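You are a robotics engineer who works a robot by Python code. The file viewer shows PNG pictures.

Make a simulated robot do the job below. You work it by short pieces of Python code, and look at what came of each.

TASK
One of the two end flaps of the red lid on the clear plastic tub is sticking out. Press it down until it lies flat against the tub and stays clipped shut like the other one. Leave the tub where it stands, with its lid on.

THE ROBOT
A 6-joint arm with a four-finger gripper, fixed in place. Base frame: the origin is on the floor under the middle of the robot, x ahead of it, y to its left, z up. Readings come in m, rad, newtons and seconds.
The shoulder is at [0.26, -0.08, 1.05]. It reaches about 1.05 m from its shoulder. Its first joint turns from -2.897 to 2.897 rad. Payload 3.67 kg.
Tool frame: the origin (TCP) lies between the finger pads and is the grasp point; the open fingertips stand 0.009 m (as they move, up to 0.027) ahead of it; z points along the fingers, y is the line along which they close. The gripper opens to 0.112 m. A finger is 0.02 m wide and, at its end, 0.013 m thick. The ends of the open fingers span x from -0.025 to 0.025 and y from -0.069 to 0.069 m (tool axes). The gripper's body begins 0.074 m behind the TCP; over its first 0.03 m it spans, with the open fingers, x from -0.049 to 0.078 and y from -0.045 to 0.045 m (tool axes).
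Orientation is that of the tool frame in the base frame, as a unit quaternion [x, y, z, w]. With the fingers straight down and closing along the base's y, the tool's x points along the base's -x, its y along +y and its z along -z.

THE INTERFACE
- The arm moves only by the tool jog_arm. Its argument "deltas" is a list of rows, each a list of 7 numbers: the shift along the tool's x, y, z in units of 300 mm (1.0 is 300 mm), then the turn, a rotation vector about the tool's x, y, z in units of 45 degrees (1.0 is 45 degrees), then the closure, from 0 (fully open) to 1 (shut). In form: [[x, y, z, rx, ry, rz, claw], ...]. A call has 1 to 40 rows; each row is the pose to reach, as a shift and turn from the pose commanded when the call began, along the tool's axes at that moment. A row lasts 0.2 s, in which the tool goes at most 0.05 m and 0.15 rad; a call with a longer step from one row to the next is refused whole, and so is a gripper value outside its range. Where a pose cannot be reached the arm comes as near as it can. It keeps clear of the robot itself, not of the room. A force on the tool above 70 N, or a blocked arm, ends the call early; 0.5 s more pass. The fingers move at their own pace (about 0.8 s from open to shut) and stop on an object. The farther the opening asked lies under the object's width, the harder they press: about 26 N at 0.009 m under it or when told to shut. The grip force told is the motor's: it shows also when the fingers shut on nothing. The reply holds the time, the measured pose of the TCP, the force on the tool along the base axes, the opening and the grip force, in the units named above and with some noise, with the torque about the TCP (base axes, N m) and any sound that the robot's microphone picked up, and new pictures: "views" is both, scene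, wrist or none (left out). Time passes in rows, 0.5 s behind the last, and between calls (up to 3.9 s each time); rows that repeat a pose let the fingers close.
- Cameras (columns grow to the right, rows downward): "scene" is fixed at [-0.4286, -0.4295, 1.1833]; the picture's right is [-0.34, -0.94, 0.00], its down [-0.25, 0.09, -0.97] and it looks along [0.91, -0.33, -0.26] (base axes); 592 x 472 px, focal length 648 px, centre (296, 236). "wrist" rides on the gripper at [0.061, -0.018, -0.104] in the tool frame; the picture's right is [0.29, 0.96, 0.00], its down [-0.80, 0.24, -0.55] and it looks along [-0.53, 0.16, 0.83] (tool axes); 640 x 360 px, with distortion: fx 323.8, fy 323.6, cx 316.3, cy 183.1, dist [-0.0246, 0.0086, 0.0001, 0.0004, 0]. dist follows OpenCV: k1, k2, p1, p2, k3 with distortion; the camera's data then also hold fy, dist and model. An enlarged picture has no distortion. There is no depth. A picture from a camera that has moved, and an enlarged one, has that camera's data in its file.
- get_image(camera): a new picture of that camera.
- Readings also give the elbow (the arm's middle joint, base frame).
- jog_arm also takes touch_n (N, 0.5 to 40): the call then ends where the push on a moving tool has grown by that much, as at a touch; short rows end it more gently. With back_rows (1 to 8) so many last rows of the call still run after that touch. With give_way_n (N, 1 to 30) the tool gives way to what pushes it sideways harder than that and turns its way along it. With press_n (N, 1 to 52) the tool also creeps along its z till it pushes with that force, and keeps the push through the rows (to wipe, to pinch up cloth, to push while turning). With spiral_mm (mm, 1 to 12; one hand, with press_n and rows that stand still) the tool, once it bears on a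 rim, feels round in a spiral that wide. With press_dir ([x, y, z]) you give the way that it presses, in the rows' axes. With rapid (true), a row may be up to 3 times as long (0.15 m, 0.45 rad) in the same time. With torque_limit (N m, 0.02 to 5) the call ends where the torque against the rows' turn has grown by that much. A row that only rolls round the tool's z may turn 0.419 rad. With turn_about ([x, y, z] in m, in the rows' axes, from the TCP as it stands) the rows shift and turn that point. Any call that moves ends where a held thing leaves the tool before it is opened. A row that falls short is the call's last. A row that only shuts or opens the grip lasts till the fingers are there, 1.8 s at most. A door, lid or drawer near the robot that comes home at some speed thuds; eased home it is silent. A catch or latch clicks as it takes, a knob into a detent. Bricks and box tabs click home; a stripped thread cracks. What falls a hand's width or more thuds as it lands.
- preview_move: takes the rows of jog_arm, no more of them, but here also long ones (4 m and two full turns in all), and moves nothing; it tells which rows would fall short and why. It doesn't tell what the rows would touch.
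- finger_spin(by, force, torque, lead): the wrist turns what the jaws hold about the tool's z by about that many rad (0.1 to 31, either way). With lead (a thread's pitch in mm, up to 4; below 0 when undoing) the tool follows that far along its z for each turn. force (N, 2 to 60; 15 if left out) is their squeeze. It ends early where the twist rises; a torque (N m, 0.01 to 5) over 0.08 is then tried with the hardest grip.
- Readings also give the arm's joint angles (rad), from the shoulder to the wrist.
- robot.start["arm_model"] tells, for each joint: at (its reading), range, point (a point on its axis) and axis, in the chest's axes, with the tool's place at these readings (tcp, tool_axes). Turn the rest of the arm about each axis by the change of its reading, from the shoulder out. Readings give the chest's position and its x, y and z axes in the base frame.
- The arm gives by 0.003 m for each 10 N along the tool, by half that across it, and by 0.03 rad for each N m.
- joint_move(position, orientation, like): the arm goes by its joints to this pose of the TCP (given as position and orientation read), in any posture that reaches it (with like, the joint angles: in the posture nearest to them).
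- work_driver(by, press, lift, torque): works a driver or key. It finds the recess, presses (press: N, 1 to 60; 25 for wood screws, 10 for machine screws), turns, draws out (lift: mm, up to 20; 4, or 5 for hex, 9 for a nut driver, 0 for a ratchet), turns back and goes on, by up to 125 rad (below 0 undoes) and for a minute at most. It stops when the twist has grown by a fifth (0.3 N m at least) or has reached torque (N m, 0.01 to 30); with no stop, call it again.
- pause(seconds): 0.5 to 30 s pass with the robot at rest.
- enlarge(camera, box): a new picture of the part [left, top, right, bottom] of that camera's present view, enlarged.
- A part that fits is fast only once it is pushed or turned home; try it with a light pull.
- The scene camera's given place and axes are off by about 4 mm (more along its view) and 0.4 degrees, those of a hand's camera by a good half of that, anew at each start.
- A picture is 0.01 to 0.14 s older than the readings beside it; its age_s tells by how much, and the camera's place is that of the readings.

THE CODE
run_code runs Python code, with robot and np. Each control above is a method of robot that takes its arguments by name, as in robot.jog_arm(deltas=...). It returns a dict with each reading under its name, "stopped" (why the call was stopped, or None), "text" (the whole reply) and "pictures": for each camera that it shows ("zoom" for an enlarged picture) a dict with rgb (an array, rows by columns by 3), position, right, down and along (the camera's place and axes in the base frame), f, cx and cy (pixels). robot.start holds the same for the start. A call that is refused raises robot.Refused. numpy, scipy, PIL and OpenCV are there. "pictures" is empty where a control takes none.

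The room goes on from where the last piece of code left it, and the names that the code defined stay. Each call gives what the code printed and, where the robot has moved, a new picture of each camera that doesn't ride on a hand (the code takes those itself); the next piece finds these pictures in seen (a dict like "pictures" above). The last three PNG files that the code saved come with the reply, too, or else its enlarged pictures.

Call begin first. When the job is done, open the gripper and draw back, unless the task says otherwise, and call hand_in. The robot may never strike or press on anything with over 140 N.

Request:
begin()

```text
The code runs in /workdir/runs/start0.
clock: 0.0
position: [0.2313, -0.5108, 1.0361]
orientation: [-0.001, 1.0, 0.001, 0.0]
wrist_force: [-0.5, -0.6, -1.1]
torque: [0.0, 0.01, 0.0]
gripper_width: 0.112
grasp_force: 0.1
joint angles: [1.478, 0.136, 0.0, 2.07, 0.0, 0.935, -1.478]
elbow: [0.2689, -0.1778, 1.4637]
chest position: [0.2612, -0.0021, 1.0496]
chest axes: [[1.0, 0.0, -0.001], [0.0, 1.0, 0.0014], [0.001, -0.0014, 1.0]]
at 0 s; pictures: scene
```

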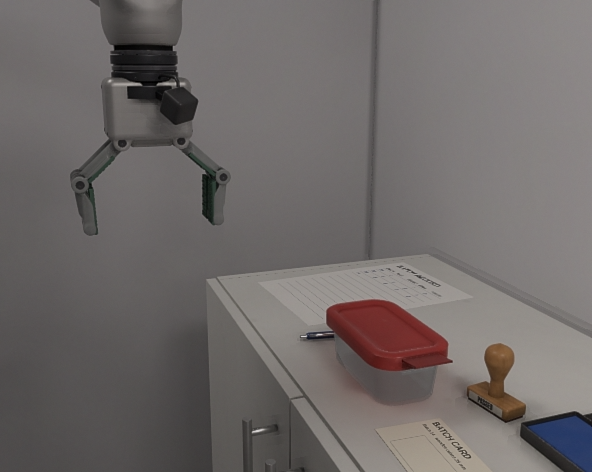

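```python
from PIL import Image
print({k:v for k,v in robot.start.items() if k not in ('pictures',)})
for k,p in robot.start['pictures'].items():
    print(k,{a:b for a,b in p.items() if a!='rgb'})
r=robot.enlarge(camera='scene',box=[300,270,480,420])
Image.fromarray(r['pictures']['zoom']['rgb']).save('z.png')
print({a:b for a,b in r['pictures']['zoom'].items() if a!='rgb'})
r=robot.get_image(camera='wrist')
print({a:b for a,b in r['pictures']['wrist'].items() if a!='rgb'})
Image.fromarray(r['pictures']['wrist']['rgb']).save('w.png')
```

```text
{'stopped': None, 'text': 'clock: 0.0\nposition: [0.2313, -0.5108, 1.0361]\norientation: [-0.001, 1.0, 0.001, 0.0]\nwrist_force: [-0.5, -0.6, -1.1]\ntorque: [0.0, 0.01, 0.0]\ngripper_width: 0.112\ngrasp_force: 0.1\njoint angles: [1.478, 0.136, 0.0, 2.07, 0.0, 0.935, -1.478]\nelbow: [0.2689, -0.1778, 1.4637]\nchest position: [0.2612, -0.0021, 1.0496]\nchest axes: [[1.0, 0.0, -0.001], [0.0, 1.0, 0.0014], [0.001, -0.0014, 1.0]]', 'clock': 0.0, 'position': [0.2313, -0.5108, 1.0361], 'orientation': [-0.001, 1.0, 0.001, 0.0], 'wrist_force': [-0.5, -0.6, -1.1], 'torque': [0.0, 0.01, 0.0], 'gripper_width': 0.112, 'grasp_force': 0.1, 'joint angles': [1.478, 0.136, 0.0, 2.07, 0.0, 0.935, -1.478], 'elbow': [0.2689, -0.1778, 1.4637], 'chest position': [0.2612, -0.0021, 1.0496], 'chest axes': [[1.0, 0.0, -0.001], [0.0, 1.0, 0.0014], [0.001, -0.0014, 1.0]], 'arm_model': {'at': [1.47847, 0.13648, 0.0, 2.06909, 0.0, 0.93567, -1.47847], 'range': [[-2.86234, 2.86234], [-1.46608, 2.05949], [0.0, 0.0], [0.03491, 2.56563], [-2.86234, 2.86234], [-2.00713, 2.00713], [-3.00197, 3.00197]], 'point': [[-0.0009, -0.0788, -0.1489], [-0.0011, -0.0785, 0.0011], [0.0004, -0.0956, 0.1272], [0.0075, -0.1749, 0.4159], [0.0186, -0.2951, 0.377], [-0.0309, -0.5067,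 0.2256], [-0.0309, -0.5068, 0.1556]], 'axis': [[0.001, -0.0014, -1.0], [0.9957, 0.0921, 0.0009], [0.0, 0.0, 0.0], [0.9957, 0.0921, 0.0009], [0.0748, -0.8026, -0.5918], [0.9957, 0.0922, 0.0008], [0.001, -0.0018, -1.0]], 'slides': [False, False, False, False, False, False, False], 'tcp': [-0.0307, -0.5071, -0.0109], 'tool_axes': [[-1.0, 0.0, -0.001], [0.0, 1.0, -0.0018], [0.001, -0.0018, -1.0]]}}
scene {'position': array([-0.4286, -0.4295,  1.1833]), 'right': array([-0.3438, -0.939 ,  0.    ]), 'down': array([-0.2457,  0.09  , -0.9652]), 'along': array([ 0.9063, -0.3318, -0.2617]), 'f': 648.4, 'cx': 296.0, 'cy': 236.0, 'age_s': 0.089}
wrist {'position': array([ 0.1722, -0.5285,  1.1393]), 'right': array([-0.288 ,  0.9576,  0.0022]), 'down': array([0.7982, 0.2388, 0.553 ]), 'along': array([ 0.5291,  0.161 , -0.8332]), 'f': 323.8, 'cx': 316.3, 'cy': 183.1, 'fy': 323.6, 'dist': array([-0.0246,  0.0086,  0.0001,  0.0004,  0.    ]), 'model': 'radial', 'age_s': 0.026}
{'position': array([-0.4286, -0.4295,  1.1833]), 'right': array([-0.3438, -0.939 ,  0.    ]), 'down': array([-0.2457,  0.09  , -0.9652]), 'along': array([ 0.9063, -0.3318, -0.2617]), 'f': 2040.3, 'cx': 0.2, 'cy': -107.0, 'age_s': 0.089}
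{'position': array([ 0.1722, -0.5285,  1.1393]), 'right': array([-0.288 ,  0.9576,  0.0022]), 'down': array([0.7982, 0.2388, 0.553 ]), 'along': array([ 0.5291,  0.161 , -0.8332]), 'f': 323.8, 'cx': 316.3, 'cy': 183.1, 'fy': 323.6, 'dist': array([-0.0246,  0.0086,  0.0001,  0.0004,  0.    ]), 'model': 'radial', 'age_s': 0.026}
at 0 s; pictures: z.png, w.png
```

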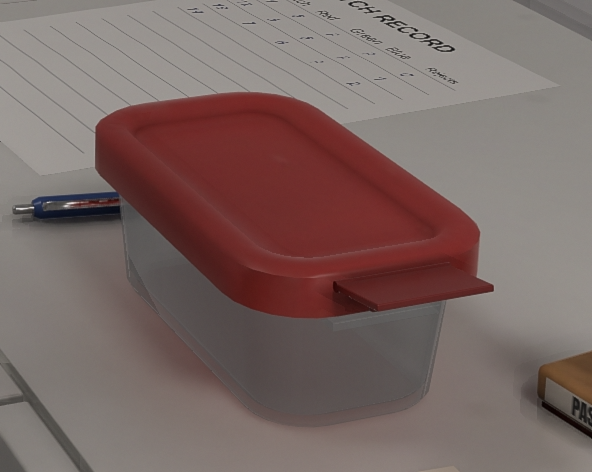

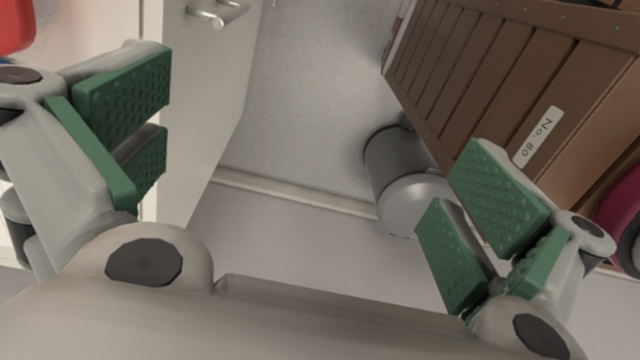

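```python
import cv2
from scipy.spatial.transform import Rotation as R, Slerp
state={'p':np.array(robot.start['position']),'R':R.from_quat(robot.start['orientation']),'claw':0.0}
def show(r):
    print({k:r.get(k) for k in ('clock','position','orientation','wrist_force','torque','gripper_width','grasp_force','stopped')})
    for l in r['text'].split('\n'):
        if not any(l.startswith(k) for k in ('clock','position','orientation','wrist_force','torque:','gripper_width','grasp_force','chest','elbow')): print('  ',l)
def sync(r):
    state['p']=np.array(r['position']); state['R']=R.from_quat(r['orientation'])
def rows_to(p,Rt=None,claw=None,step=0.03,astep=0.1):
    p0,R0=state['p'],state['R']
    if Rt is None: Rt=R0
    if claw is None: claw=state['claw']
    d=R0.inv().apply(np.array(p)-p0); rv=(R0.inv()*Rt).as_rotvec()
    n=int(max(1,np.ceil(np.linalg.norm(d)/step),np.ceil(np.linalg.norm(rv)/astep)))
    return [list(d*(i/n)/0.3)+list(rv*(i/n)/(np.pi/4))+[claw] for i in range(1,n+1)],Rt,claw
def go(p,Rt=None,claw=None,step=0.03,astep=0.1,hold=0,quiet=False,**kw):
    rows,Rt,claw=rows_to(p,Rt,claw,step,astep)
    rows+= [rows[-1]]*hold
    r=robot.jog_arm(deltas=rows,**kw)
    state['claw']=claw
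    if r['stopped'] is None and 'press_n' not in kw:
        state['p']=np.array(p,float); state['R']=Rt
    else: sync(r)
    if not quiet: show(r)
    return r
pics={}
def snap(name,cam='wrist',box=None):
    if box is None: p=robot.get_image(camera=cam)['pictures'][cam]
    else: p=robot.enlarge(camera=cam,box=box)['pictures']['zoom']
    pics[name]=p; Image.fromarray(p['rgb']).save(name+'.png'); return p
def ray(p,u,v):
    if 'dist' in p and p['dist'] is not None:
        K=np.array([[p['f'],0,p['cx']],[0,p.get('fy',p['f']),p['cy']],[0,0,1]])
        x,y=cv2.undistortPoints(np.array([[[u,v]]],float),K,np.array(p['dist']))[0,0]
    else: x=(u-p['cx'])/p['f']; y=(v-p['cy'])/p['f']
    d=p['along']+x*p['right']+y*p['down']; return np.array(p['position']),d/np.linalg.norm(d)
def tri(*obs):
    A=np.zeros((3,3));b=np.zeros(3);rs=[]
    for n,u,v in obs:
        o,d=ray(pics[n],u,v);M=np.eye(3)-np.outer(d,d);A+=M;b+=M@o;rs.append((o,M))
    x=np.linalg.solve(A,b); return x.round(4),[round(float(np.linalg.norm(M@(x-o))),4) for o,M in rs]
def onz(n,u,v,z):
    o,d=ray(pics[n],u,v); return (o+d*(z-o[2])/d[2]).round(4)
def proj(n,X):
    p=pics[n];d=np.array(X)-p['position'];z=d@p['along'];x=d@p['right']/z;y=d@p['down']/z
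    if 'dist' in p and p['dist'] is not None:
        k=p['dist'];r2=x*x+y*y;s=1+k[0]*r2+k[1]*r2*r2;x*=s;y*=s
    return np.array([p['cx']+p['f']*x,p['cy']+p.get('fy',p['f'])*y])
snap('s0','scene',[300,270,480,420])
Rdown=R.from_quat([0,1,0,0])
r=go([0.10,-0.74,1.04],Rdown)
snap('w1')
```

```text
{'clock': 3.0, 'position': [0.0998, -0.7385, 1.041], 'orientation': [-0.001, 1.0, 0.001, 0.0], 'wrist_force': [0.2, -0.8, 1.2], 'torque': [-0.02, 0.02, 0.0], 'gripper_width': 0.112, 'grasp_force': 0.0, 'stopped': None}
   joint angles: [1.71, 0.688, 0.0, 1.178, -0.002, 1.274, -1.71]
   joints allow a turn about the tool's z of: [4.712, -1.222]
at 3 s; pictures: scene, s0.png, w1.png
```

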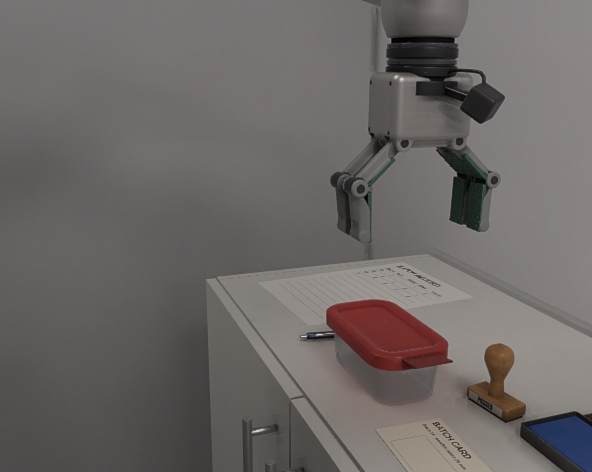

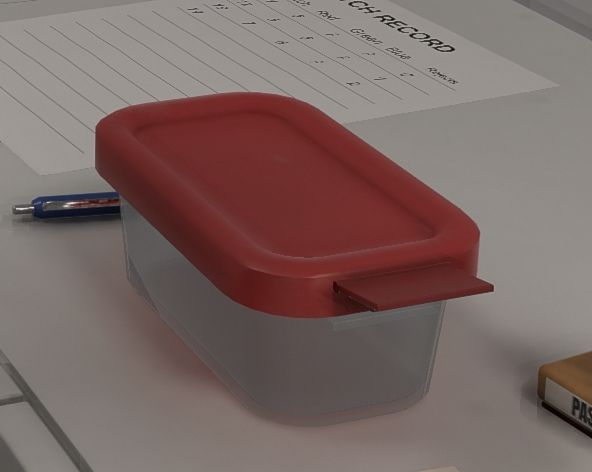

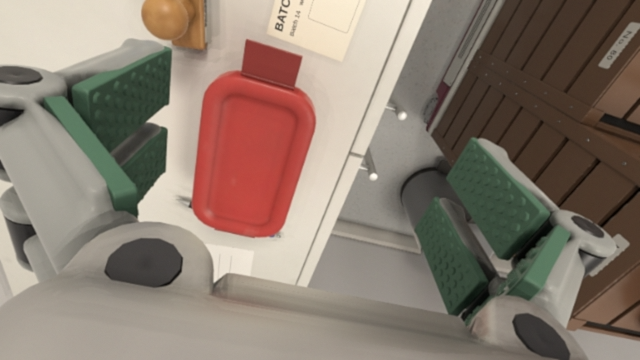

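```python
snap('w1z','wrist',[130,20,400,250])
r=go([0.04,-0.78,1.02],Rdown)
snap('w2')
snap('w2z','wrist',[200,40,470,270])
for n in ('w1z','w2z'): print({a:b for a,b in pics[n].items() if a!='rgb'},pics[n]['rgb'].shape)
```

```text
{'clock': 4.1, 'position': [0.0389, -0.7773, 1.0216], 'orientation': [-0.001, 1.0, 0.002, 0.0], 'wrist_force': [0.9, 0.1, 0.0], 'torque': [0.0, 0.0, -0.04], 'gripper_width': 0.112, 'grasp_force': 0.1, 'stopped': None}
   joint angles: [1.785, 0.873, 0.0, 0.887, 0.0, 1.384, -1.785]
   joints allow a turn about the tool's z of: [4.712, -1.222]
{'position': array([ 0.0387, -0.7563,  1.145 ]), 'right': array([-0.2877,  0.9578,  0.0017]), 'down': array([0.7986, 0.2389, 0.5525]), 'along': array([ 0.5288,  0.1604, -0.8335]), 'f': 498.5, 'cx': 400.3, 'cy': 254.3, 'age_s': 0.036} (358, 640, 3)
{'position': array([-0.0202, -0.797 ,  1.1255]), 'right': array([-0.288 ,  0.9576,  0.0029]), 'down': array([0.7972, 0.238 , 0.5548]), 'along': array([ 0.5306,  0.1621, -0.832 ]), 'f': 500.4, 'cx': 290.7, 'cy': 223.1, 'age_s': 0.039} (358, 640, 3)
at 4 s; pictures: scene, w1z.png, w2.png, w2z.png
```

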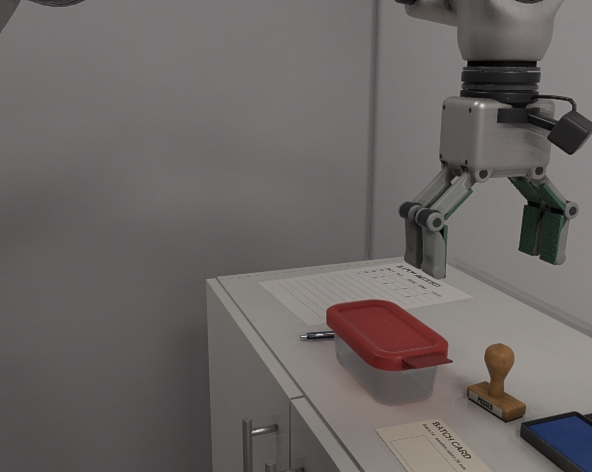

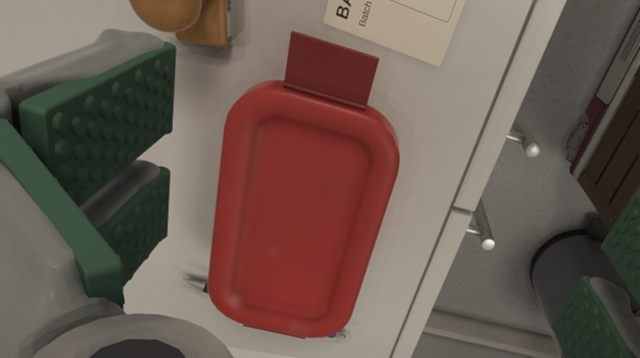

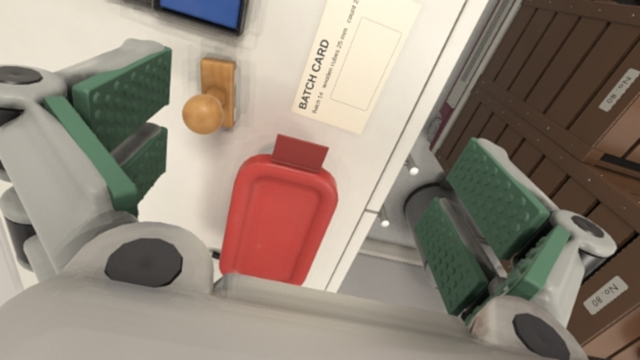

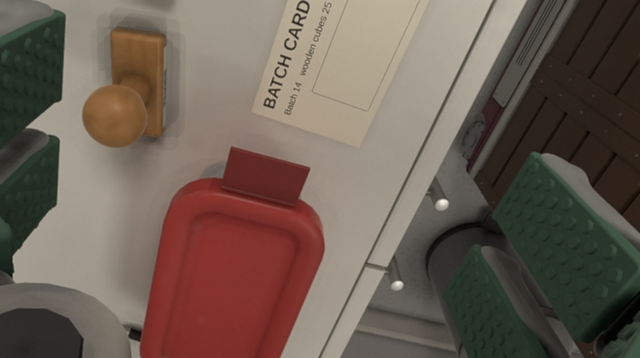

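```python
A=tri(('s0',375,307),('w1z',379,57),('w2z',310,167));print('out+y',A)
B=tri(('s0',493,286),('w1z',291,32),('w2z',231,147));print('out-y',B)
C=tri(('s0',335,284),('w1z',366,107),('w2z',297,204));print('h+y',C)
D=tri(('s0',447,263),('w1z',285,84),('w2z',222,187));print('h-y',D)
print(tri(('w1z',379,57),('w2z',310,167)),tri(('w1z',291,32),('w2z',231,147)))
pics['s']=robot.start['pictures']['scene']
print('card',tri(('s',376,430),('w1z',441,67),('w2z',359,147)),tri(('s',439,418),('w1z',323,23),('w2z',251,111)))
print('stamp knob',tri(('s',499,358),('w2z',114,116),('w1',165,15)))
snap('sz','scene',[385,335,465,400])
snap('w2zz','wrist',[260,120,350,190])
```

```text
out+y (array([ 0.0958, -0.7502,  0.8815]), [0.0007, 0.0007, 0.0013])
out-y (array([ 0.0966, -0.7945,  0.8812]), [0.0012, 0.0004, 0.0014])
h+y (array([ 0.1226, -0.75  ,  0.8778]), [0.0014, 0.0001, 0.0014])
h-y (array([ 0.1234, -0.7938,  0.8779]), [0.0014, 0.0005, 0.0017])
(array([ 0.0941, -0.7506,  0.8872]), [0.0005, 0.0005]) (array([ 0.0951, -0.7938,  0.887 ]), [0.0002, 0.0002])
card (array([ 0.1038, -0.7104,  0.8144]), [0.0024, 0.0014, 0.0016]) (array([ 0.1011, -0.7864,  0.8132]), [0.0004, 0.0007, 0.001])
stamp knob (array([ 0.1   , -0.8572,  0.8727]), [0.0007, 0.0022, 0.0018])
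at 4 s; pictures: sz.png, w2zz.png
```

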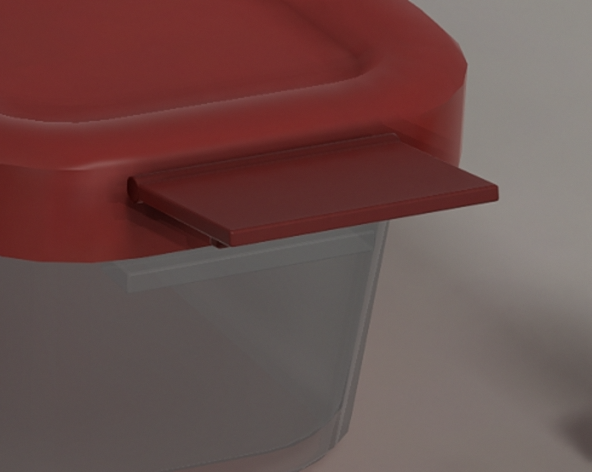

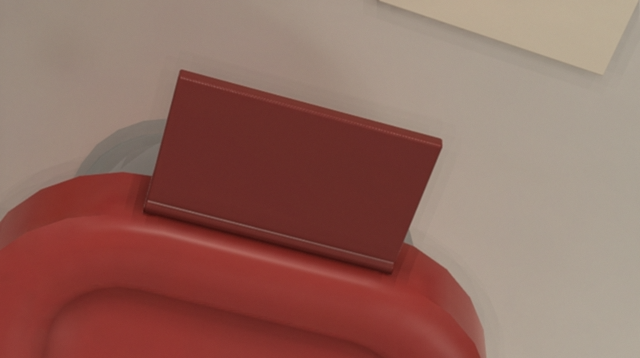

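```python
R90=Rdown*R.from_rotvec([0,0,np.pi/2])
print(R90.as_matrix().round(2))
def Rside(t): return R.from_rotvec([-np.radians(t),0,0])*R90
print(Rside(50).as_matrix().round(2))
r=go([0.16,-0.66,1.02],R90)
rows,_,_=rows_to([0.19,-0.66,0.90],Rside(48))
print(robot.preview_move(deltas=rows)['text'])
snap('w3')
```

```text
[[-0.  1.  0.]
 [ 1.  0.  0.]
 [ 0.  0. -1.]]
[[-0.    1.    0.  ]
 [ 0.64  0.   -0.77]
 [-0.77 -0.   -0.64]]
{'clock': 7.7, 'position': [0.1597, -0.6585, 1.023], 'orientation': [0.709, 0.705, -0.001, 0.003], 'wrist_force': [-0.1, 0.7, 0.6], 'torque': [0.0, 0.0, 0.0], 'gripper_width': 0.112, 'grasp_force': 0.1, 'stopped': None}
   joint angles: [1.628, 0.48, 0.0, 1.595, 0.002, 1.059, -0.056]
   joints allow a turn about the tool's z of: [2.967, -2.967]
would fall short: row 8, 9 (row 8: the arm can't take that pose from this posture; short by 0.011 m and 0.07 rad; another posture of the arm reaches the last pose)
at 8 s; pictures: scene, w3.png
```

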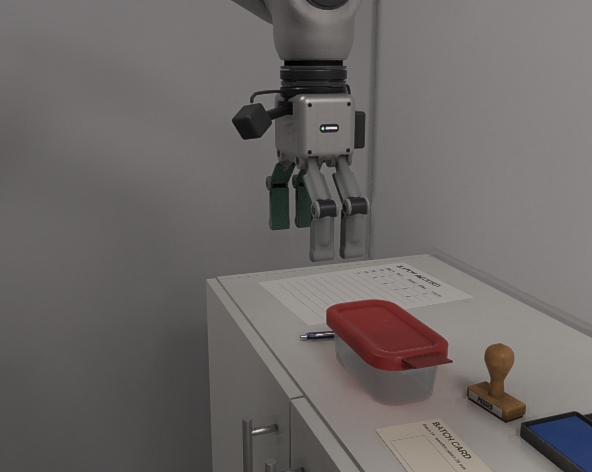

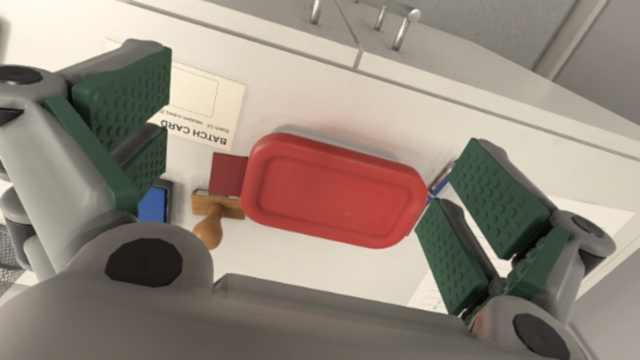

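```python
snap('w3z','wrist',[190,110,450,260])
for p,t in (([0.19,-0.68,0.92],35),([0.19,-0.68,0.92],42),([0.19,-0.68,0.92],48),([0.19,-0.68,0.90],35)):
    rows,_,_=rows_to(p,Rside(t)); print(p,t,robot.preview_move(deltas=rows)['text'])
r=go([0.19,-0.68,0.92],Rside(33))
snap('w4')
snap('w4z','wrist',[150,70,470,250])
```

```text
[0.19, -0.68, 0.92] 35 every row is in reach
[0.19, -0.68, 0.92] 42 would fall short: row 8 (row 8: the arm can't take that pose from this posture; short by 0.011 m and 0.07 rad; another posture of the arm reaches the last pose)
[0.19, -0.68, 0.92] 48 would fall short: row 8, 9 (row 8: the arm can't take that pose from this posture; short by 0.009 m and 0.07 rad; another posture of the arm reaches the last pose)
[0.19, -0.68, 0.9] 35 every row is in reach
{'clock': 9.2, 'position': [0.1881, -0.6783, 0.9217], 'orientation': [0.681, 0.676, -0.2, 0.199], 'wrist_force': [-0.5, -0.2, 1.0], 'torque': [0.01, -0.01, 0.04], 'gripper_width': 0.112, 'grasp_force': 0.1, 'stopped': None}
   joint angles: [1.576, 0.463, 0.0, 2.084, -0.002, 0.023, 0.003]
   joints allow a turn about the tool's z of: [3.316, -3.316]
at 9 s; pictures: scene, w3z.png, w4.png, w4z.png
```

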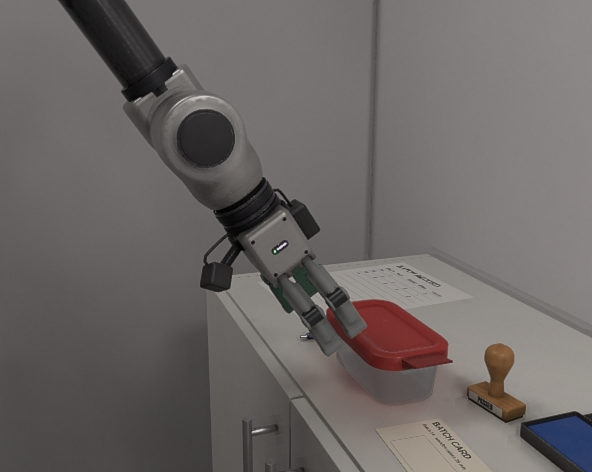

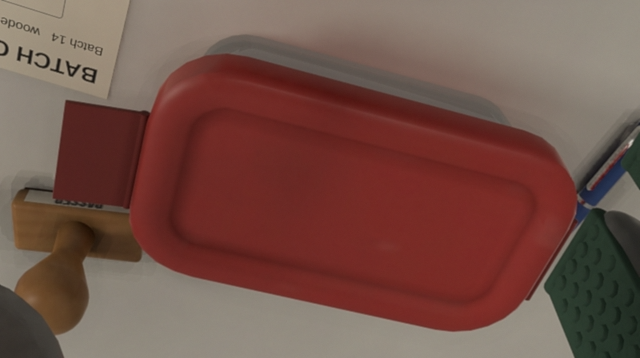

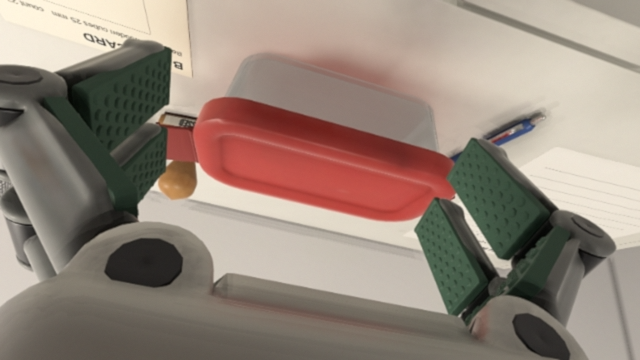

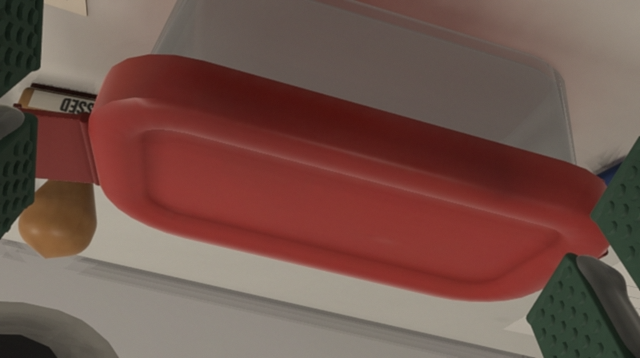

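```python
r=go([0.19,-0.68,0.92],Rside(22),quiet=True)
r=go([0.31,-0.68,0.915],Rside(22))
snap('w5')
u,v=proj('w5',[0.28,-0.77,0.865]);print(u,v)
snap('w5z','wrist',[int(u-70),int(v-45),int(u+70),int(v+45)])
r=go([0.115,-0.68,0.915],Rside(22))
snap('w6')
u,v=proj('w6',[0.125,-0.76,0.865]);print(u,v)
snap('w6z','wrist',[int(u-80),int(v-50),int(u+80),int(v+50)])
Image.fromarray(np.vstack([pics['w5']['rgb'],pics['w6']['rgb']])).save('both.png')
Image.fromarray(pics['w5z']['rgb']).save('a.png');Image.fromarray(pics['w6z']['rgb']).save('b.png')
```

```text
{'clock': 12.0, 'position': [0.3087, -0.6765, 0.9165], 'orientation': [0.695, 0.694, -0.136, 0.133], 'wrist_force': [-1.5, 0.4, 0.2], 'torque': [0.0, 0.0, 0.0], 'gripper_width': 0.112, 'grasp_force': 0.0, 'stopped': None}
   joint angles: [1.347, 0.487, 0.0, 2.03, -0.333, 0.264, 0.531]
   joints allow a turn about the tool's z of: [2.443, -3.491]
248.04094635510296 176.35943486812883
{'clock': 13.9, 'position': [0.1141, -0.6779, 0.9151], 'orientation': [0.694, 0.695, -0.134, 0.136], 'wrist_force': [0.1, 0.4, -0.6], 'torque': [0.04, 0.0, 0.02], 'gripper_width': 0.112, 'grasp_force': 0.1, 'stopped': None}
   joint angles: [1.728, 0.531, 0.0, 1.868, 0.176, 0.365, -0.309]
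   joints allow a turn about the tool's z of: [3.316, -2.618]
308.1829213717282 183.96596333982941
at 14 s; pictures: scene, both.png, a.png, b.png
```

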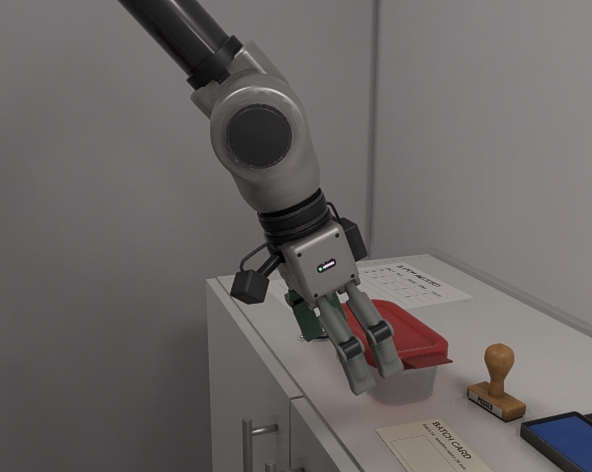

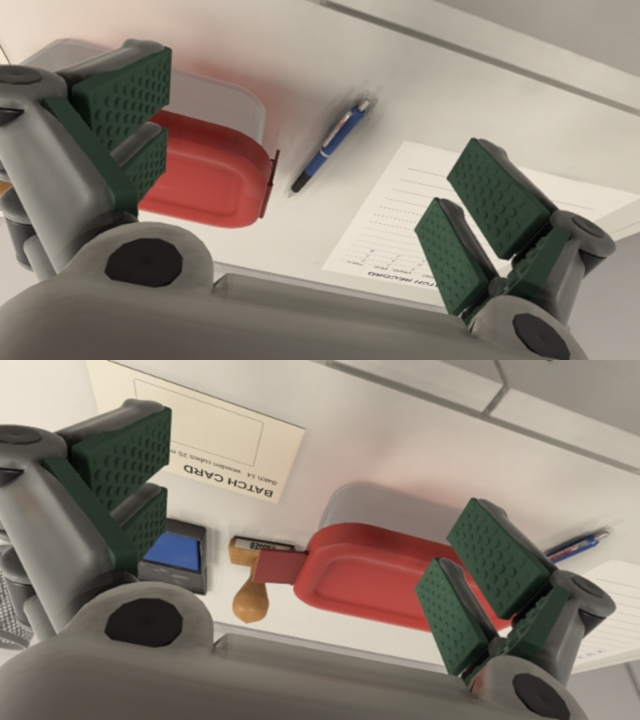

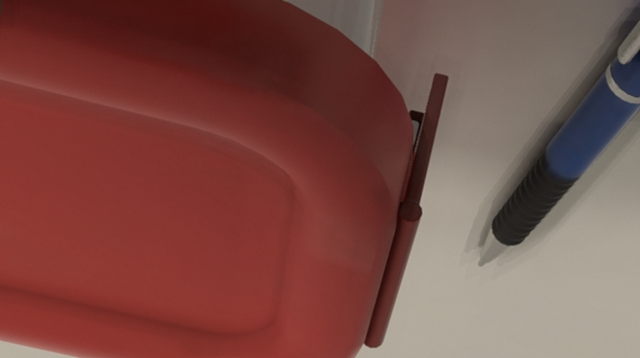

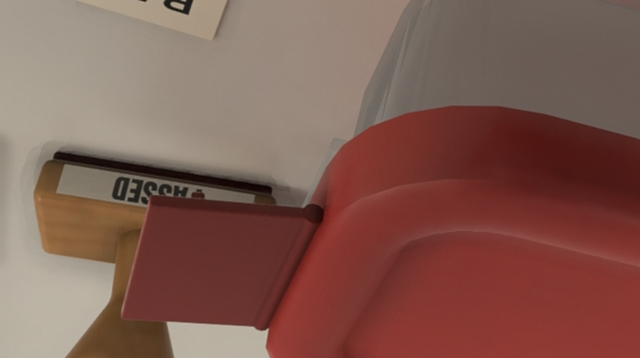

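```python
print('out+y',tri(('w6z',151,197),('w1z',379,57),('w2z',310,167),('w3z',65,101),('w2zz',442,141)))
print('out-y',tri(('w6z',122,318),('w1z',291,32),('w2z',231,147),('w3z',54,198),('w2zz',181,71)))
print('h+y',tri(('w6z',315,213),('w3z',145,111),('w2zz',393,266)))
print('h-y',tri(('w6z',262,326),('w3z',128,207),('w2zz',146,207)))
print('out+y s',tri(('w6z',151,197),('sz',231,235),('w2zz',442,141)))
print('h+y s',tri(('w6z',315,213),('sz',132,189),('w2zz',393,266)))
print('far hinge -y',tri(('w5z',373,343),('w3z',528,298),('w1z',244,326)))
for z in (0.878,0.880,0.882):
    print(z,onz('w5z',411,211,z),onz('w5z',373,343,z))
o,d=ray(pics['w5z'],441,75); 
h=onz('w5z',411,211,0.880); print('far tip',o+d*(h[1]-o[1])/d[1])
print('spot',tri(('w3z',385,246),('w4z',381,241),('w1z',273,251),('s0',281,157)))
print('card',tri(('w6z',214,39),('w3z',109,97),('w2z',251,111)))
for n,pts in (('w3z',[(175,190),(183,150),(195,120),(140,160),(160,170),(520,240),(350,137),(330,270),(370,80),(330,309)]),):
    for u,v in pts: print(u,v,onz(n,u,v,0.884))
```

```text
out+y (array([ 0.0957, -0.7498,  0.8831]), [0.0006, 0.001, 0.0008, 0.0012, 0.0012])
out-y (array([ 0.0961, -0.7937,  0.8839]), [0.001, 0.0006, 0.0006, 0.0014, 0.0005])
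h+y (array([ 0.1236, -0.7489,  0.8787]), [0.0008, 0.0016, 0.0015])
h-y (array([ 0.1241, -0.7931,  0.8795]), [0.0011, 0.0013, 0.0012])
out+y s (array([ 0.0955, -0.7506,  0.8825]), [0.0005, 0.0014, 0.0017])
h+y s (array([ 0.1236, -0.7506,  0.8774]), [0.0007, 0.002, 0.0021])
far hinge -y (array([ 0.2961, -0.7921,  0.8806]), [0.0011, 0.002, 0.0012])
0.878 [ 0.2957 -0.7527  0.878 ] [ 0.2957 -0.7993  0.878 ]
0.88 [ 0.2956 -0.7496  0.88  ] [ 0.2956 -0.7954  0.88  ]
0.882 [ 0.2956 -0.7466  0.882 ] [ 0.2956 -0.7915  0.882 ]
far tip [ 0.29520341 -0.7496      0.85210402]
spot (array([ 0.2277, -0.7841,  0.8785]), [0.0022, 0.002, 0.001, 0.0022])
card (array([ 0.1011, -0.7855,  0.8145]), [0.0012, 0.0018, 0.001])
175 190 [ 0.1406 -0.7748  0.884 ]
183 150 [ 0.1399 -0.7561  0.884 ]
195 120 [ 0.1416 -0.7423  0.884 ]
140 160 [ 0.1254 -0.765   0.884 ]
160 170 [ 0.1334 -0.7673  0.884 ]
520 240 [ 0.2775 -0.7594  0.884 ]
350 137 [ 0.1973 -0.7331  0.884 ]
330 270 [ 0.2094 -0.7962  0.884 ]
370 80 [ 0.1967 -0.7091  0.884 ]
330 309 [ 0.2159 -0.8171  0.884 ]
at 14 s; pictures: none, as the robot has not moved
```

```python
r=go([0.115,-0.69,0.97],Rside(10),quiet=True)
def Ra(a): return R.from_rotvec([0,-np.radians(a),0])*R90
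print(Ra(25).as_matrix().round(2))
r=go([0.135,-0.7735,0.96],Ra(5),hold=2)
snap('c0')
r=go([0.135,-0.7735,0.96],Ra(5),claw=1-0.070/0.112,hold=6)
snap('c1')
for a,p in ((25,[0.13,-0.7735,0.893]),(35,[0.13,-0.7735,0.893])):
    rows,_,_=rows_to(p,Ra(a)); print(a,robot.preview_move(deltas=rows)['text'])
snap('sc1','scene',[330,200,510,400])
```

```text
[[-0.    0.91  0.42]
 [ 1.    0.    0.  ]
 [-0.    0.42 -0.91]]
{'clock': 16.3, 'position': [0.1332, -0.7728, 0.9626], 'orientation': [0.706, 0.707, 0.031, 0.029], 'wrist_force': [0.1, 0.2, -1.0], 'torque': [-0.03, 0.02, -0.04], 'gripper_width': 0.112, 'grasp_force': 0.0, 'stopped': None}
   mean force: [-0.05, -0.34, 0.29]
   joint angles: [1.684, 0.829, 0.0, 1.117, 0.093, 1.204, -0.148]
   joints allow a turn about the tool's z of: [3.142, -2.793]
{'clock': 18.7, 'position': [0.1335, -0.7732, 0.9625], 'orientation': [0.706, 0.707, 0.03, 0.028], 'wrist_force': [0.5, -0.6, -0.1], 'torque': [0.03, 0.03, 0.02], 'gripper_width': 0.0701, 'grasp_force': 0.1, 'stopped': None}
   mean force: [-0.09, -0.07, 0.02]
   joint angles: [1.684, 0.831, 0.0, 1.114, 0.089, 1.208, -0.147]
   joints allow a turn about the tool's z of: [3.142, -2.793]
25 every row is in reach
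35 every row is in reach
at 19 s; pictures: scene, c0.png, c1.png, sc1.png
```

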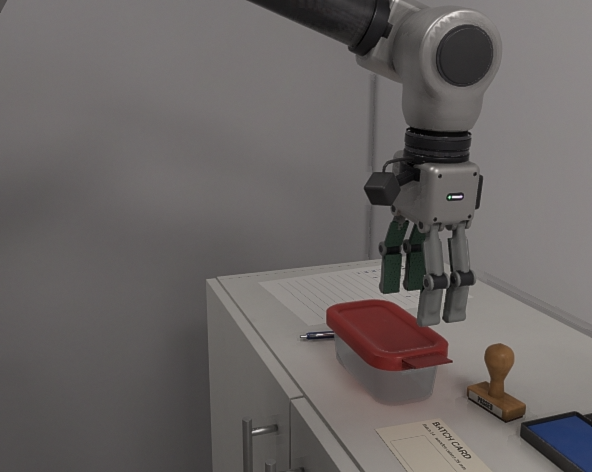

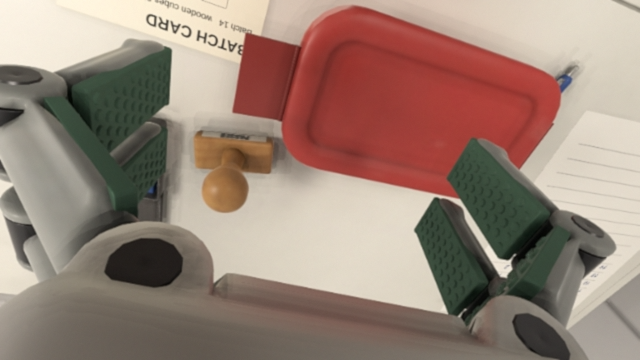

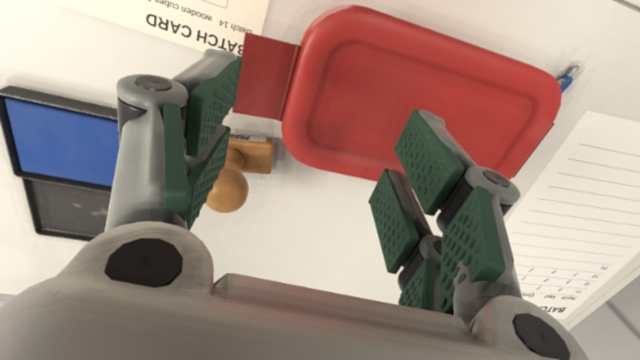

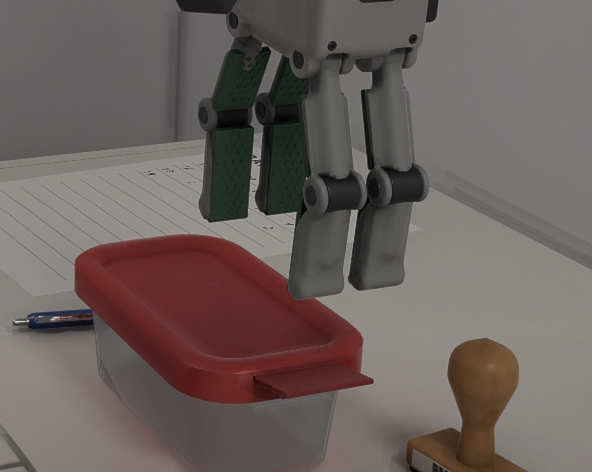

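```python
pm=np.array(r['position']);Rm=R.from_quat(r['orientation'])
def intool(n,u,v,axis,val):
    o,d=ray(pics[n],u,v);o=Rm.inv().apply(o-pm);d=Rm.inv().apply(d)
    return (o+d*(val-o[axis])/d[axis]).round(4)
print('open',intool('c0',471,138,1,0.056),intool('c0',447,178,1,0.056),intool('c0',435,197,1,0.056),intool('c0',415,231,1,0.056))
print('open L',intool('c0',171,48,1,-0.056),intool('c0',169,103,1,-0.056))
print('70',intool('c1',413,110,1,0.035),intool('c1',394,150,1,0.035),intool('c1',385,169,1,0.035),intool('c1',369,201,1,0.035))
print('70 L',intool('c1',241,58,1,-0.035))
for ob in ((('c1',413,110),('sc1',211,222)),(('c1',394,150),('sc1',247,218))):
    x,e=tri(*ob);print(Rm.inv().apply(x-pm).round(4),e)
print('h+y',tri(('w6z',315,213),('c0',299,47),('w2zz',393,266)))
print('out+y',tri(('w6z',151,197),('c0',245,33),('w2zz',442,141)))
print(onz('c0',299,47,0.879),onz('c0',281,120,0.879))
snap('c1z','wrist',[220,0,420,180])
```

```text
open [0.0261 0.056  0.0124] [0.0067 0.056  0.0119] [-0.0038  0.056   0.012 ] [-0.0239  0.056   0.0112]
open L [ 0.0293 -0.056   0.0039] [ 0.0104 -0.056   0.0046]
70 [0.0255 0.035  0.0285] [0.0057 0.035  0.0281] [-0.0048  0.035   0.0278] [-0.0248  0.035   0.0283]
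70 L [ 0.0324 -0.035   0.0033]
[0.023  0.0351 0.031 ] [0.002, 0.002]
[0.0025 0.0364 0.0324] [0.0014, 0.0014]
h+y (array([ 0.1235, -0.7489,  0.8793]), [0.0006, 0.0011, 0.0014])
out+y (array([ 0.0954, -0.749 ,  0.8839]), [0.0003, 0.0014, 0.0017])
[ 0.1232 -0.7479  0.879 ] [ 0.1237 -0.7916  0.879 ]
at 19 s; pictures: c1z.png
```

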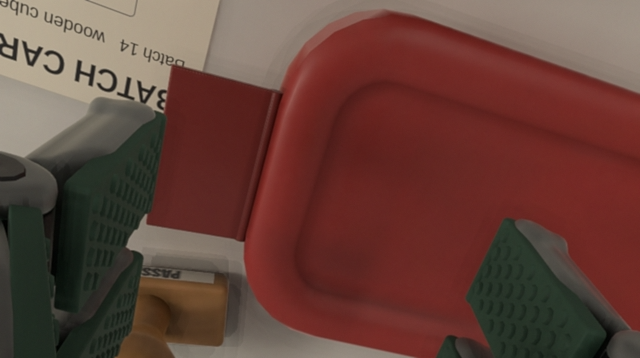

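```python
print(intool('c0',171,48,0,0.025),intool('c1',241,58,0,0.025),intool('c0',471,138,0,0.025),intool('c1',413,110,0,0.025))
Y=-0.7715
def Lw(w): return np.interp(w,[0.03,0.05,0.06,0.07,0.085,0.112],[0.0275,0.027,0.0262,0.025,0.0213,0.009])
def tcp_for(P2x,P2z,a,w):
    M=Ra(a).as_matrix(); return np.array([P2x,Y,P2z])-Lw(w)*M[:,2]-w/2*M[:,1]
def tips(r):
    M=R.from_quat(r['orientation']).as_matrix();w=r['gripper_width'];c=np.array(r['position'])+Lw(w)*M[:,2]
    print('P1',(c-w/2*M[:,1]).round(4),'P2',(c+w/2*M[:,1]).round(4))
r=go(tcp_for(0.175,0.903,10,0.07),Ra(10),step=0.015,hold=3);tips(r)
snap('d0')
r=go(tcp_for(0.175,0.889,10,0.07),Ra(10),step=0.002,hold=3,touch_n=3);tips(r)
snap('d1');snap('sd1','scene',[340,290,480,410])
```

```text
[ 0.025  -0.0609  0.0178] [ 0.025  -0.039   0.0304] [0.025  0.0582 0.0157] [0.025  0.0357 0.0302]
{'clock': 20.0, 'position': [0.134, -0.7688, 0.9233], 'orientation': [0.704, 0.705, 0.059, 0.063], 'wrist_force': [0.5, -0.7, 0.0], 'torque': [0.0, -0.02, -0.02], 'gripper_width': 0.0701, 'grasp_force': 0.1, 'stopped': None}
   mean force: [-0.25, 0.05, -0.54]
   joint angles: [1.714, 0.871, 0.0, 1.134, 0.188, 1.161, -0.222]
   joints allow a turn about the tool's z of: [3.142, -2.793]
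P1 [ 0.1038 -0.769   0.8927] P2 [ 0.1728 -0.7689  0.9047]
{'clock': 22.4, 'position': [0.1342, -0.7703, 0.9089], 'orientation': [0.704, 0.705, 0.058, 0.062], 'wrist_force': [-0.7, -0.7, 0.4], 'torque': [0.03, -0.03, -0.01], 'gripper_width': 0.0701, 'grasp_force': 0.1, 'stopped': None}
   mean force: [0.16, 0.08, 0.27]
   joint angles: [1.714, 0.888, 0.0, 1.14, 0.19, 1.138, -0.227]
   joints allow a turn about the tool's z of: [3.142, -2.793]
P1 [ 0.1039 -0.7705  0.8784] P2 [ 0.173  -0.7704  0.8902]
at 22 s; pictures: scene, d0.png, d1.png, sd1.png
```

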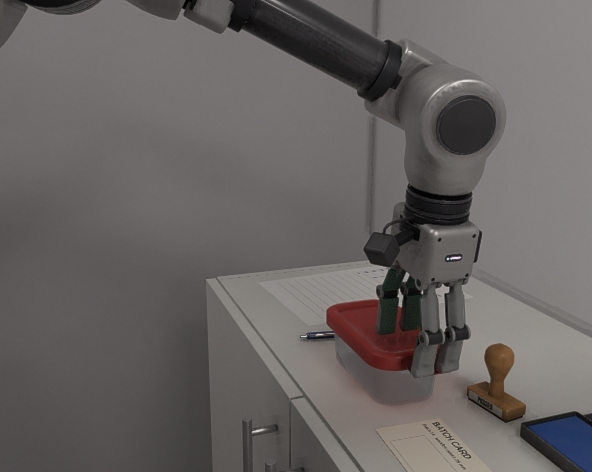

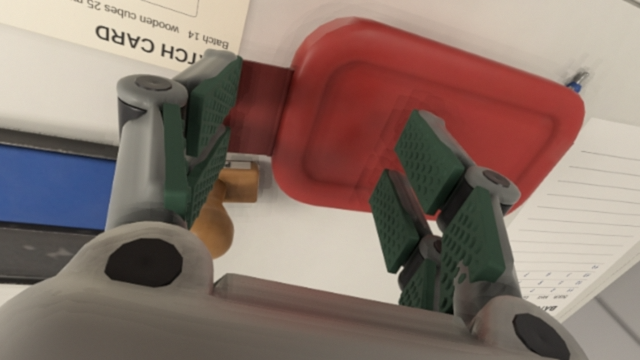

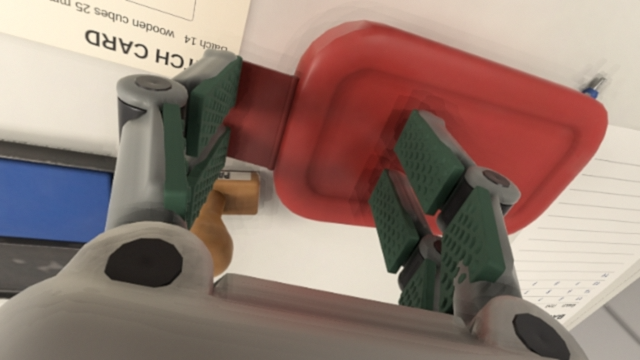

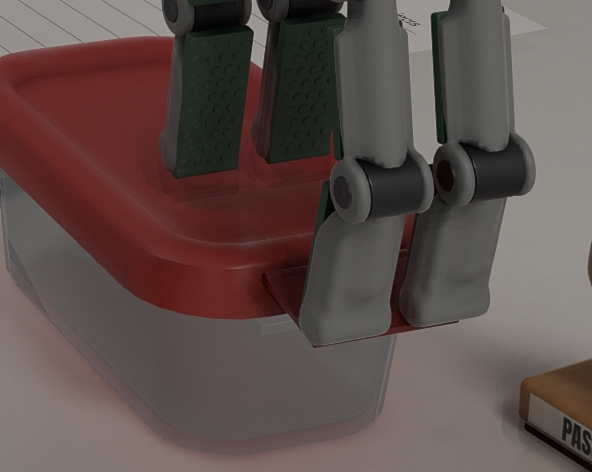

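```python
r=go(tcp_for(0.175,0.878,10,0.07),Ra(10),step=0.001,hold=3,touch_n=4);tips(r)
r=robot.pause(seconds=0.6);show(r);tips(r)
snap('d2');snap('sd2','scene',[340,290,480,410])
```

```text
{'clock': 25.5, 'position': [0.1339, -0.7707, 0.9004], 'orientation': [0.704, 0.705, 0.059, 0.062], 'wrist_force': [-0.5, 0.2, 0.6], 'torque': [0.02, 0.01, -0.01], 'gripper_width': 0.0701, 'grasp_force': 0.1, 'stopped': "stopped in row 13: the force on the tool changed by as much as was asked; the commanded pose now lies on the row's line, as far along as the tool got"}
   joint angles: [1.714, 0.895, 0.0, 1.147, 0.192, 1.124, -0.23]
   joints allow a turn about the tool's z of: [3.142, -2.793]
   stopped in row 13: the force on the tool changed by as much as was asked; the commanded pose now lies on the row's line, as far along as the tool got
P1 [ 0.1036 -0.7709  0.8698] P2 [ 0.1727 -0.7707  0.8818]
{'clock': 26.1, 'position': [0.1339, -0.7707, 0.9004], 'orientation': [0.704, 0.705, 0.059, 0.063], 'wrist_force': [-0.3, -0.1, 0.0], 'torque': [-0.01, -0.03, 0.01], 'gripper_width': 0.0701, 'grasp_force': 0.1, 'stopped': None}
   mean force: [0.22, -0.24, 0.21]
   joint angles: [1.714, 0.895, 0.0, 1.148, 0.192, 1.124, -0.229]
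P1 [ 0.1037 -0.7709  0.8698] P2 [ 0.1727 -0.7708  0.8818]
at 26 s; pictures: scene, d2.png, sd2.png
```

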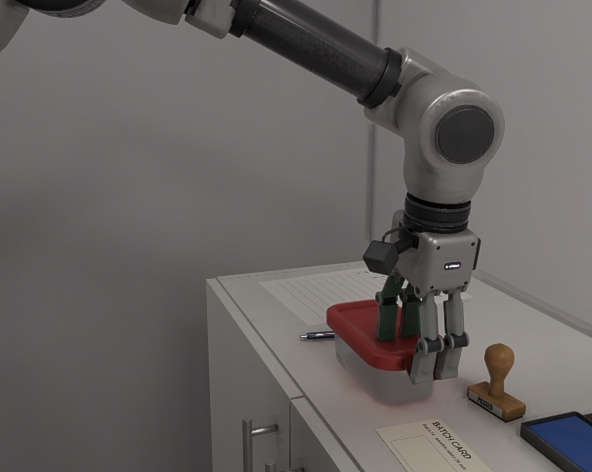

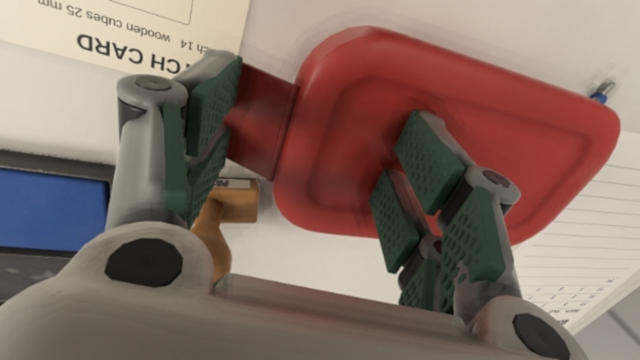

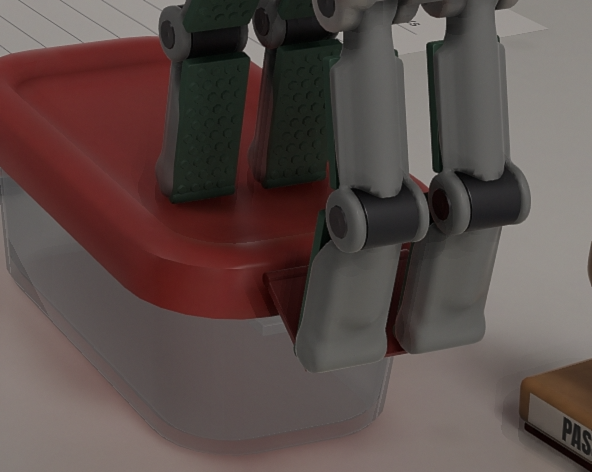

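```python
def path(wps,claw=None,hold=0,**kw):
    p0,R0=state['p'],state['R'];rows=[]
    for wp in wps:
        p,Rt=wp[0],wp[1]; c=wp[2] if len(wp)>2 else state['claw']
        rows.append(list(R0.inv().apply(np.array(p)-p0)/0.3)+list((R0.inv()*Rt).as_rotvec()/(np.pi/4))+[c])
    rows+=[rows[-1]]*hold
    r=robot.jog_arm(deltas=rows,**kw); state['claw']=c
    if r['stopped'] is None and 'press_n' not in kw: state['p']=np.array(p);state['R']=Rt
    else: sync(r)
    show(r);tips(r);return r
wps=[(tcp_for(0.1727,0.8835,10,0.07),Ra(10))]
for s in np.linspace(0,1,13)[1:]:
    a=10+9.5*s; wps.append((tcp_for(0.1727+0.005*s,0.8835,a,0.07),Ra(a)))
r=path(wps,hold=3,touch_n=4)
snap('d3');snap('sd3','scene',[340,290,480,410]);snap('d3z','wrist',[200,20,380,200])
```

```text
{'clock': 29.4, 'position': [0.1369, -0.7721, 0.8957], 'orientation': [0.697, 0.696, 0.12, 0.12], 'wrist_force': [-0.9, -0.1, -1.1], 'torque': [0.03, 0.02, 0.01], 'gripper_width': 0.0701, 'grasp_force': 0.1, 'stopped': None}
   mean force: [0.03, 0.04, 0.07]
   joint angles: [1.766, 0.946, 0.0, 1.061, 0.36, 1.223, -0.335]
   joints allow a turn about the tool's z of: [3.316, -2.618]
P1 [ 0.1122 -0.7721  0.8604] P2 [ 0.1783 -0.7722  0.8839]
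at 29 s; pictures: scene, d3.png, sd3.png, d3z.png
```

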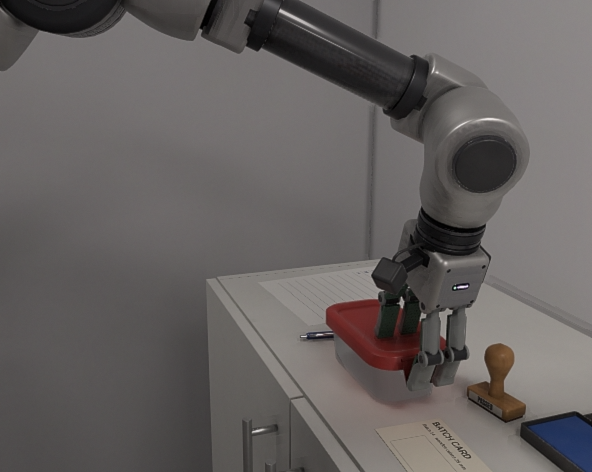

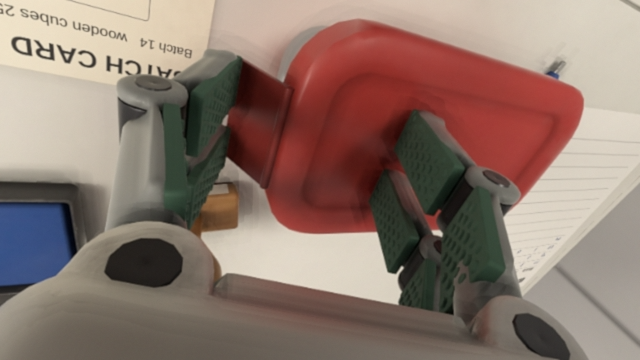

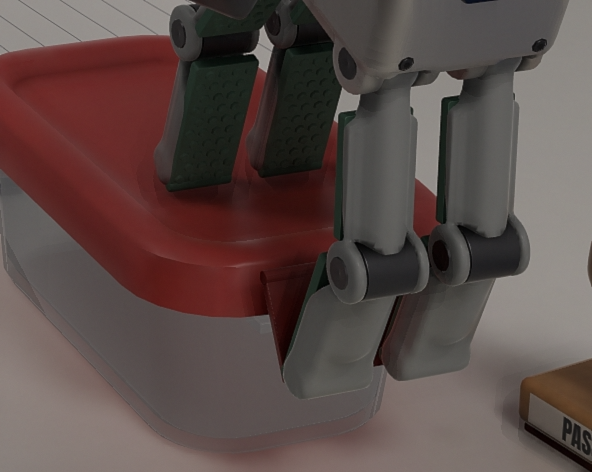

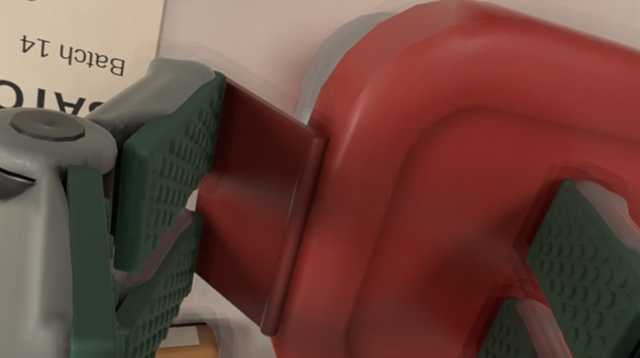

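```python
wps=[(tcp_for(0.1777,z,19.5,0.07),Ra(19.5)) for z in np.linspace(0.883,0.8790,5)]
r=path(wps,hold=4)
def cl(w): return 1-w/0.112
wps=[(tcp_for(0.1777,0.879,19.5,0.07),Ra(19.5),cl(0.066)),(tcp_for(0.1775,0.879,20.2,0.068),Ra(20.2),cl(0.066)),(tcp_for(0.1773,0.879,21,0.066),Ra(21),cl(0.066))]
if r['stopped'] is None and r['mean force'][2]<25: r=path(wps,hold=5)
snap('d4');snap('sd4','scene',[340,290,480,410]);snap('d4z','wrist',[200,20,380,200])
```

```text
{'clock': 31.3, 'position': [0.1373, -0.7706, 0.8919], 'orientation': [0.695, 0.697, 0.123, 0.124], 'wrist_force': [0.0, -0.1, 5.4], 'torque': [0.01, -0.25, 0.01], 'gripper_width': 0.0708, 'grasp_force': 2.2, 'stopped': None}
   mean force: [-0.03, -0.08, 5.77]
   joint angles: [1.77, 0.951, 0.0, 1.058, 0.367, 1.223, -0.342]
   joints allow a turn about the tool's z of: [3.316, -2.618]
P1 [ 0.1126 -0.7707  0.8564] P2 [ 0.1791 -0.7705  0.8808]
{'clock': 33.5, 'position': [0.1379, -0.7716, 0.8926], 'orientation': [0.693, 0.696, 0.132, 0.133], 'wrist_force': [1.0, 1.7, 5.8], 'torque': [0.0, -0.19, 0.06], 'gripper_width': 0.0667, 'grasp_force': 2.1, 'stopped': None}
   mean force: [0.19, 0.16, 3.68]
   joint angles: [1.777, 0.96, 0.0, 1.042, 0.391, 1.244, -0.358]
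   joints allow a turn about the tool's z of: [3.316, -2.618]
   heard: click
P1 [ 0.1162 -0.7718  0.8567] P2 [ 0.1783 -0.7715  0.8813]
at 34 s; pictures: scene, d4.png, sd4.png, d4z.png
```

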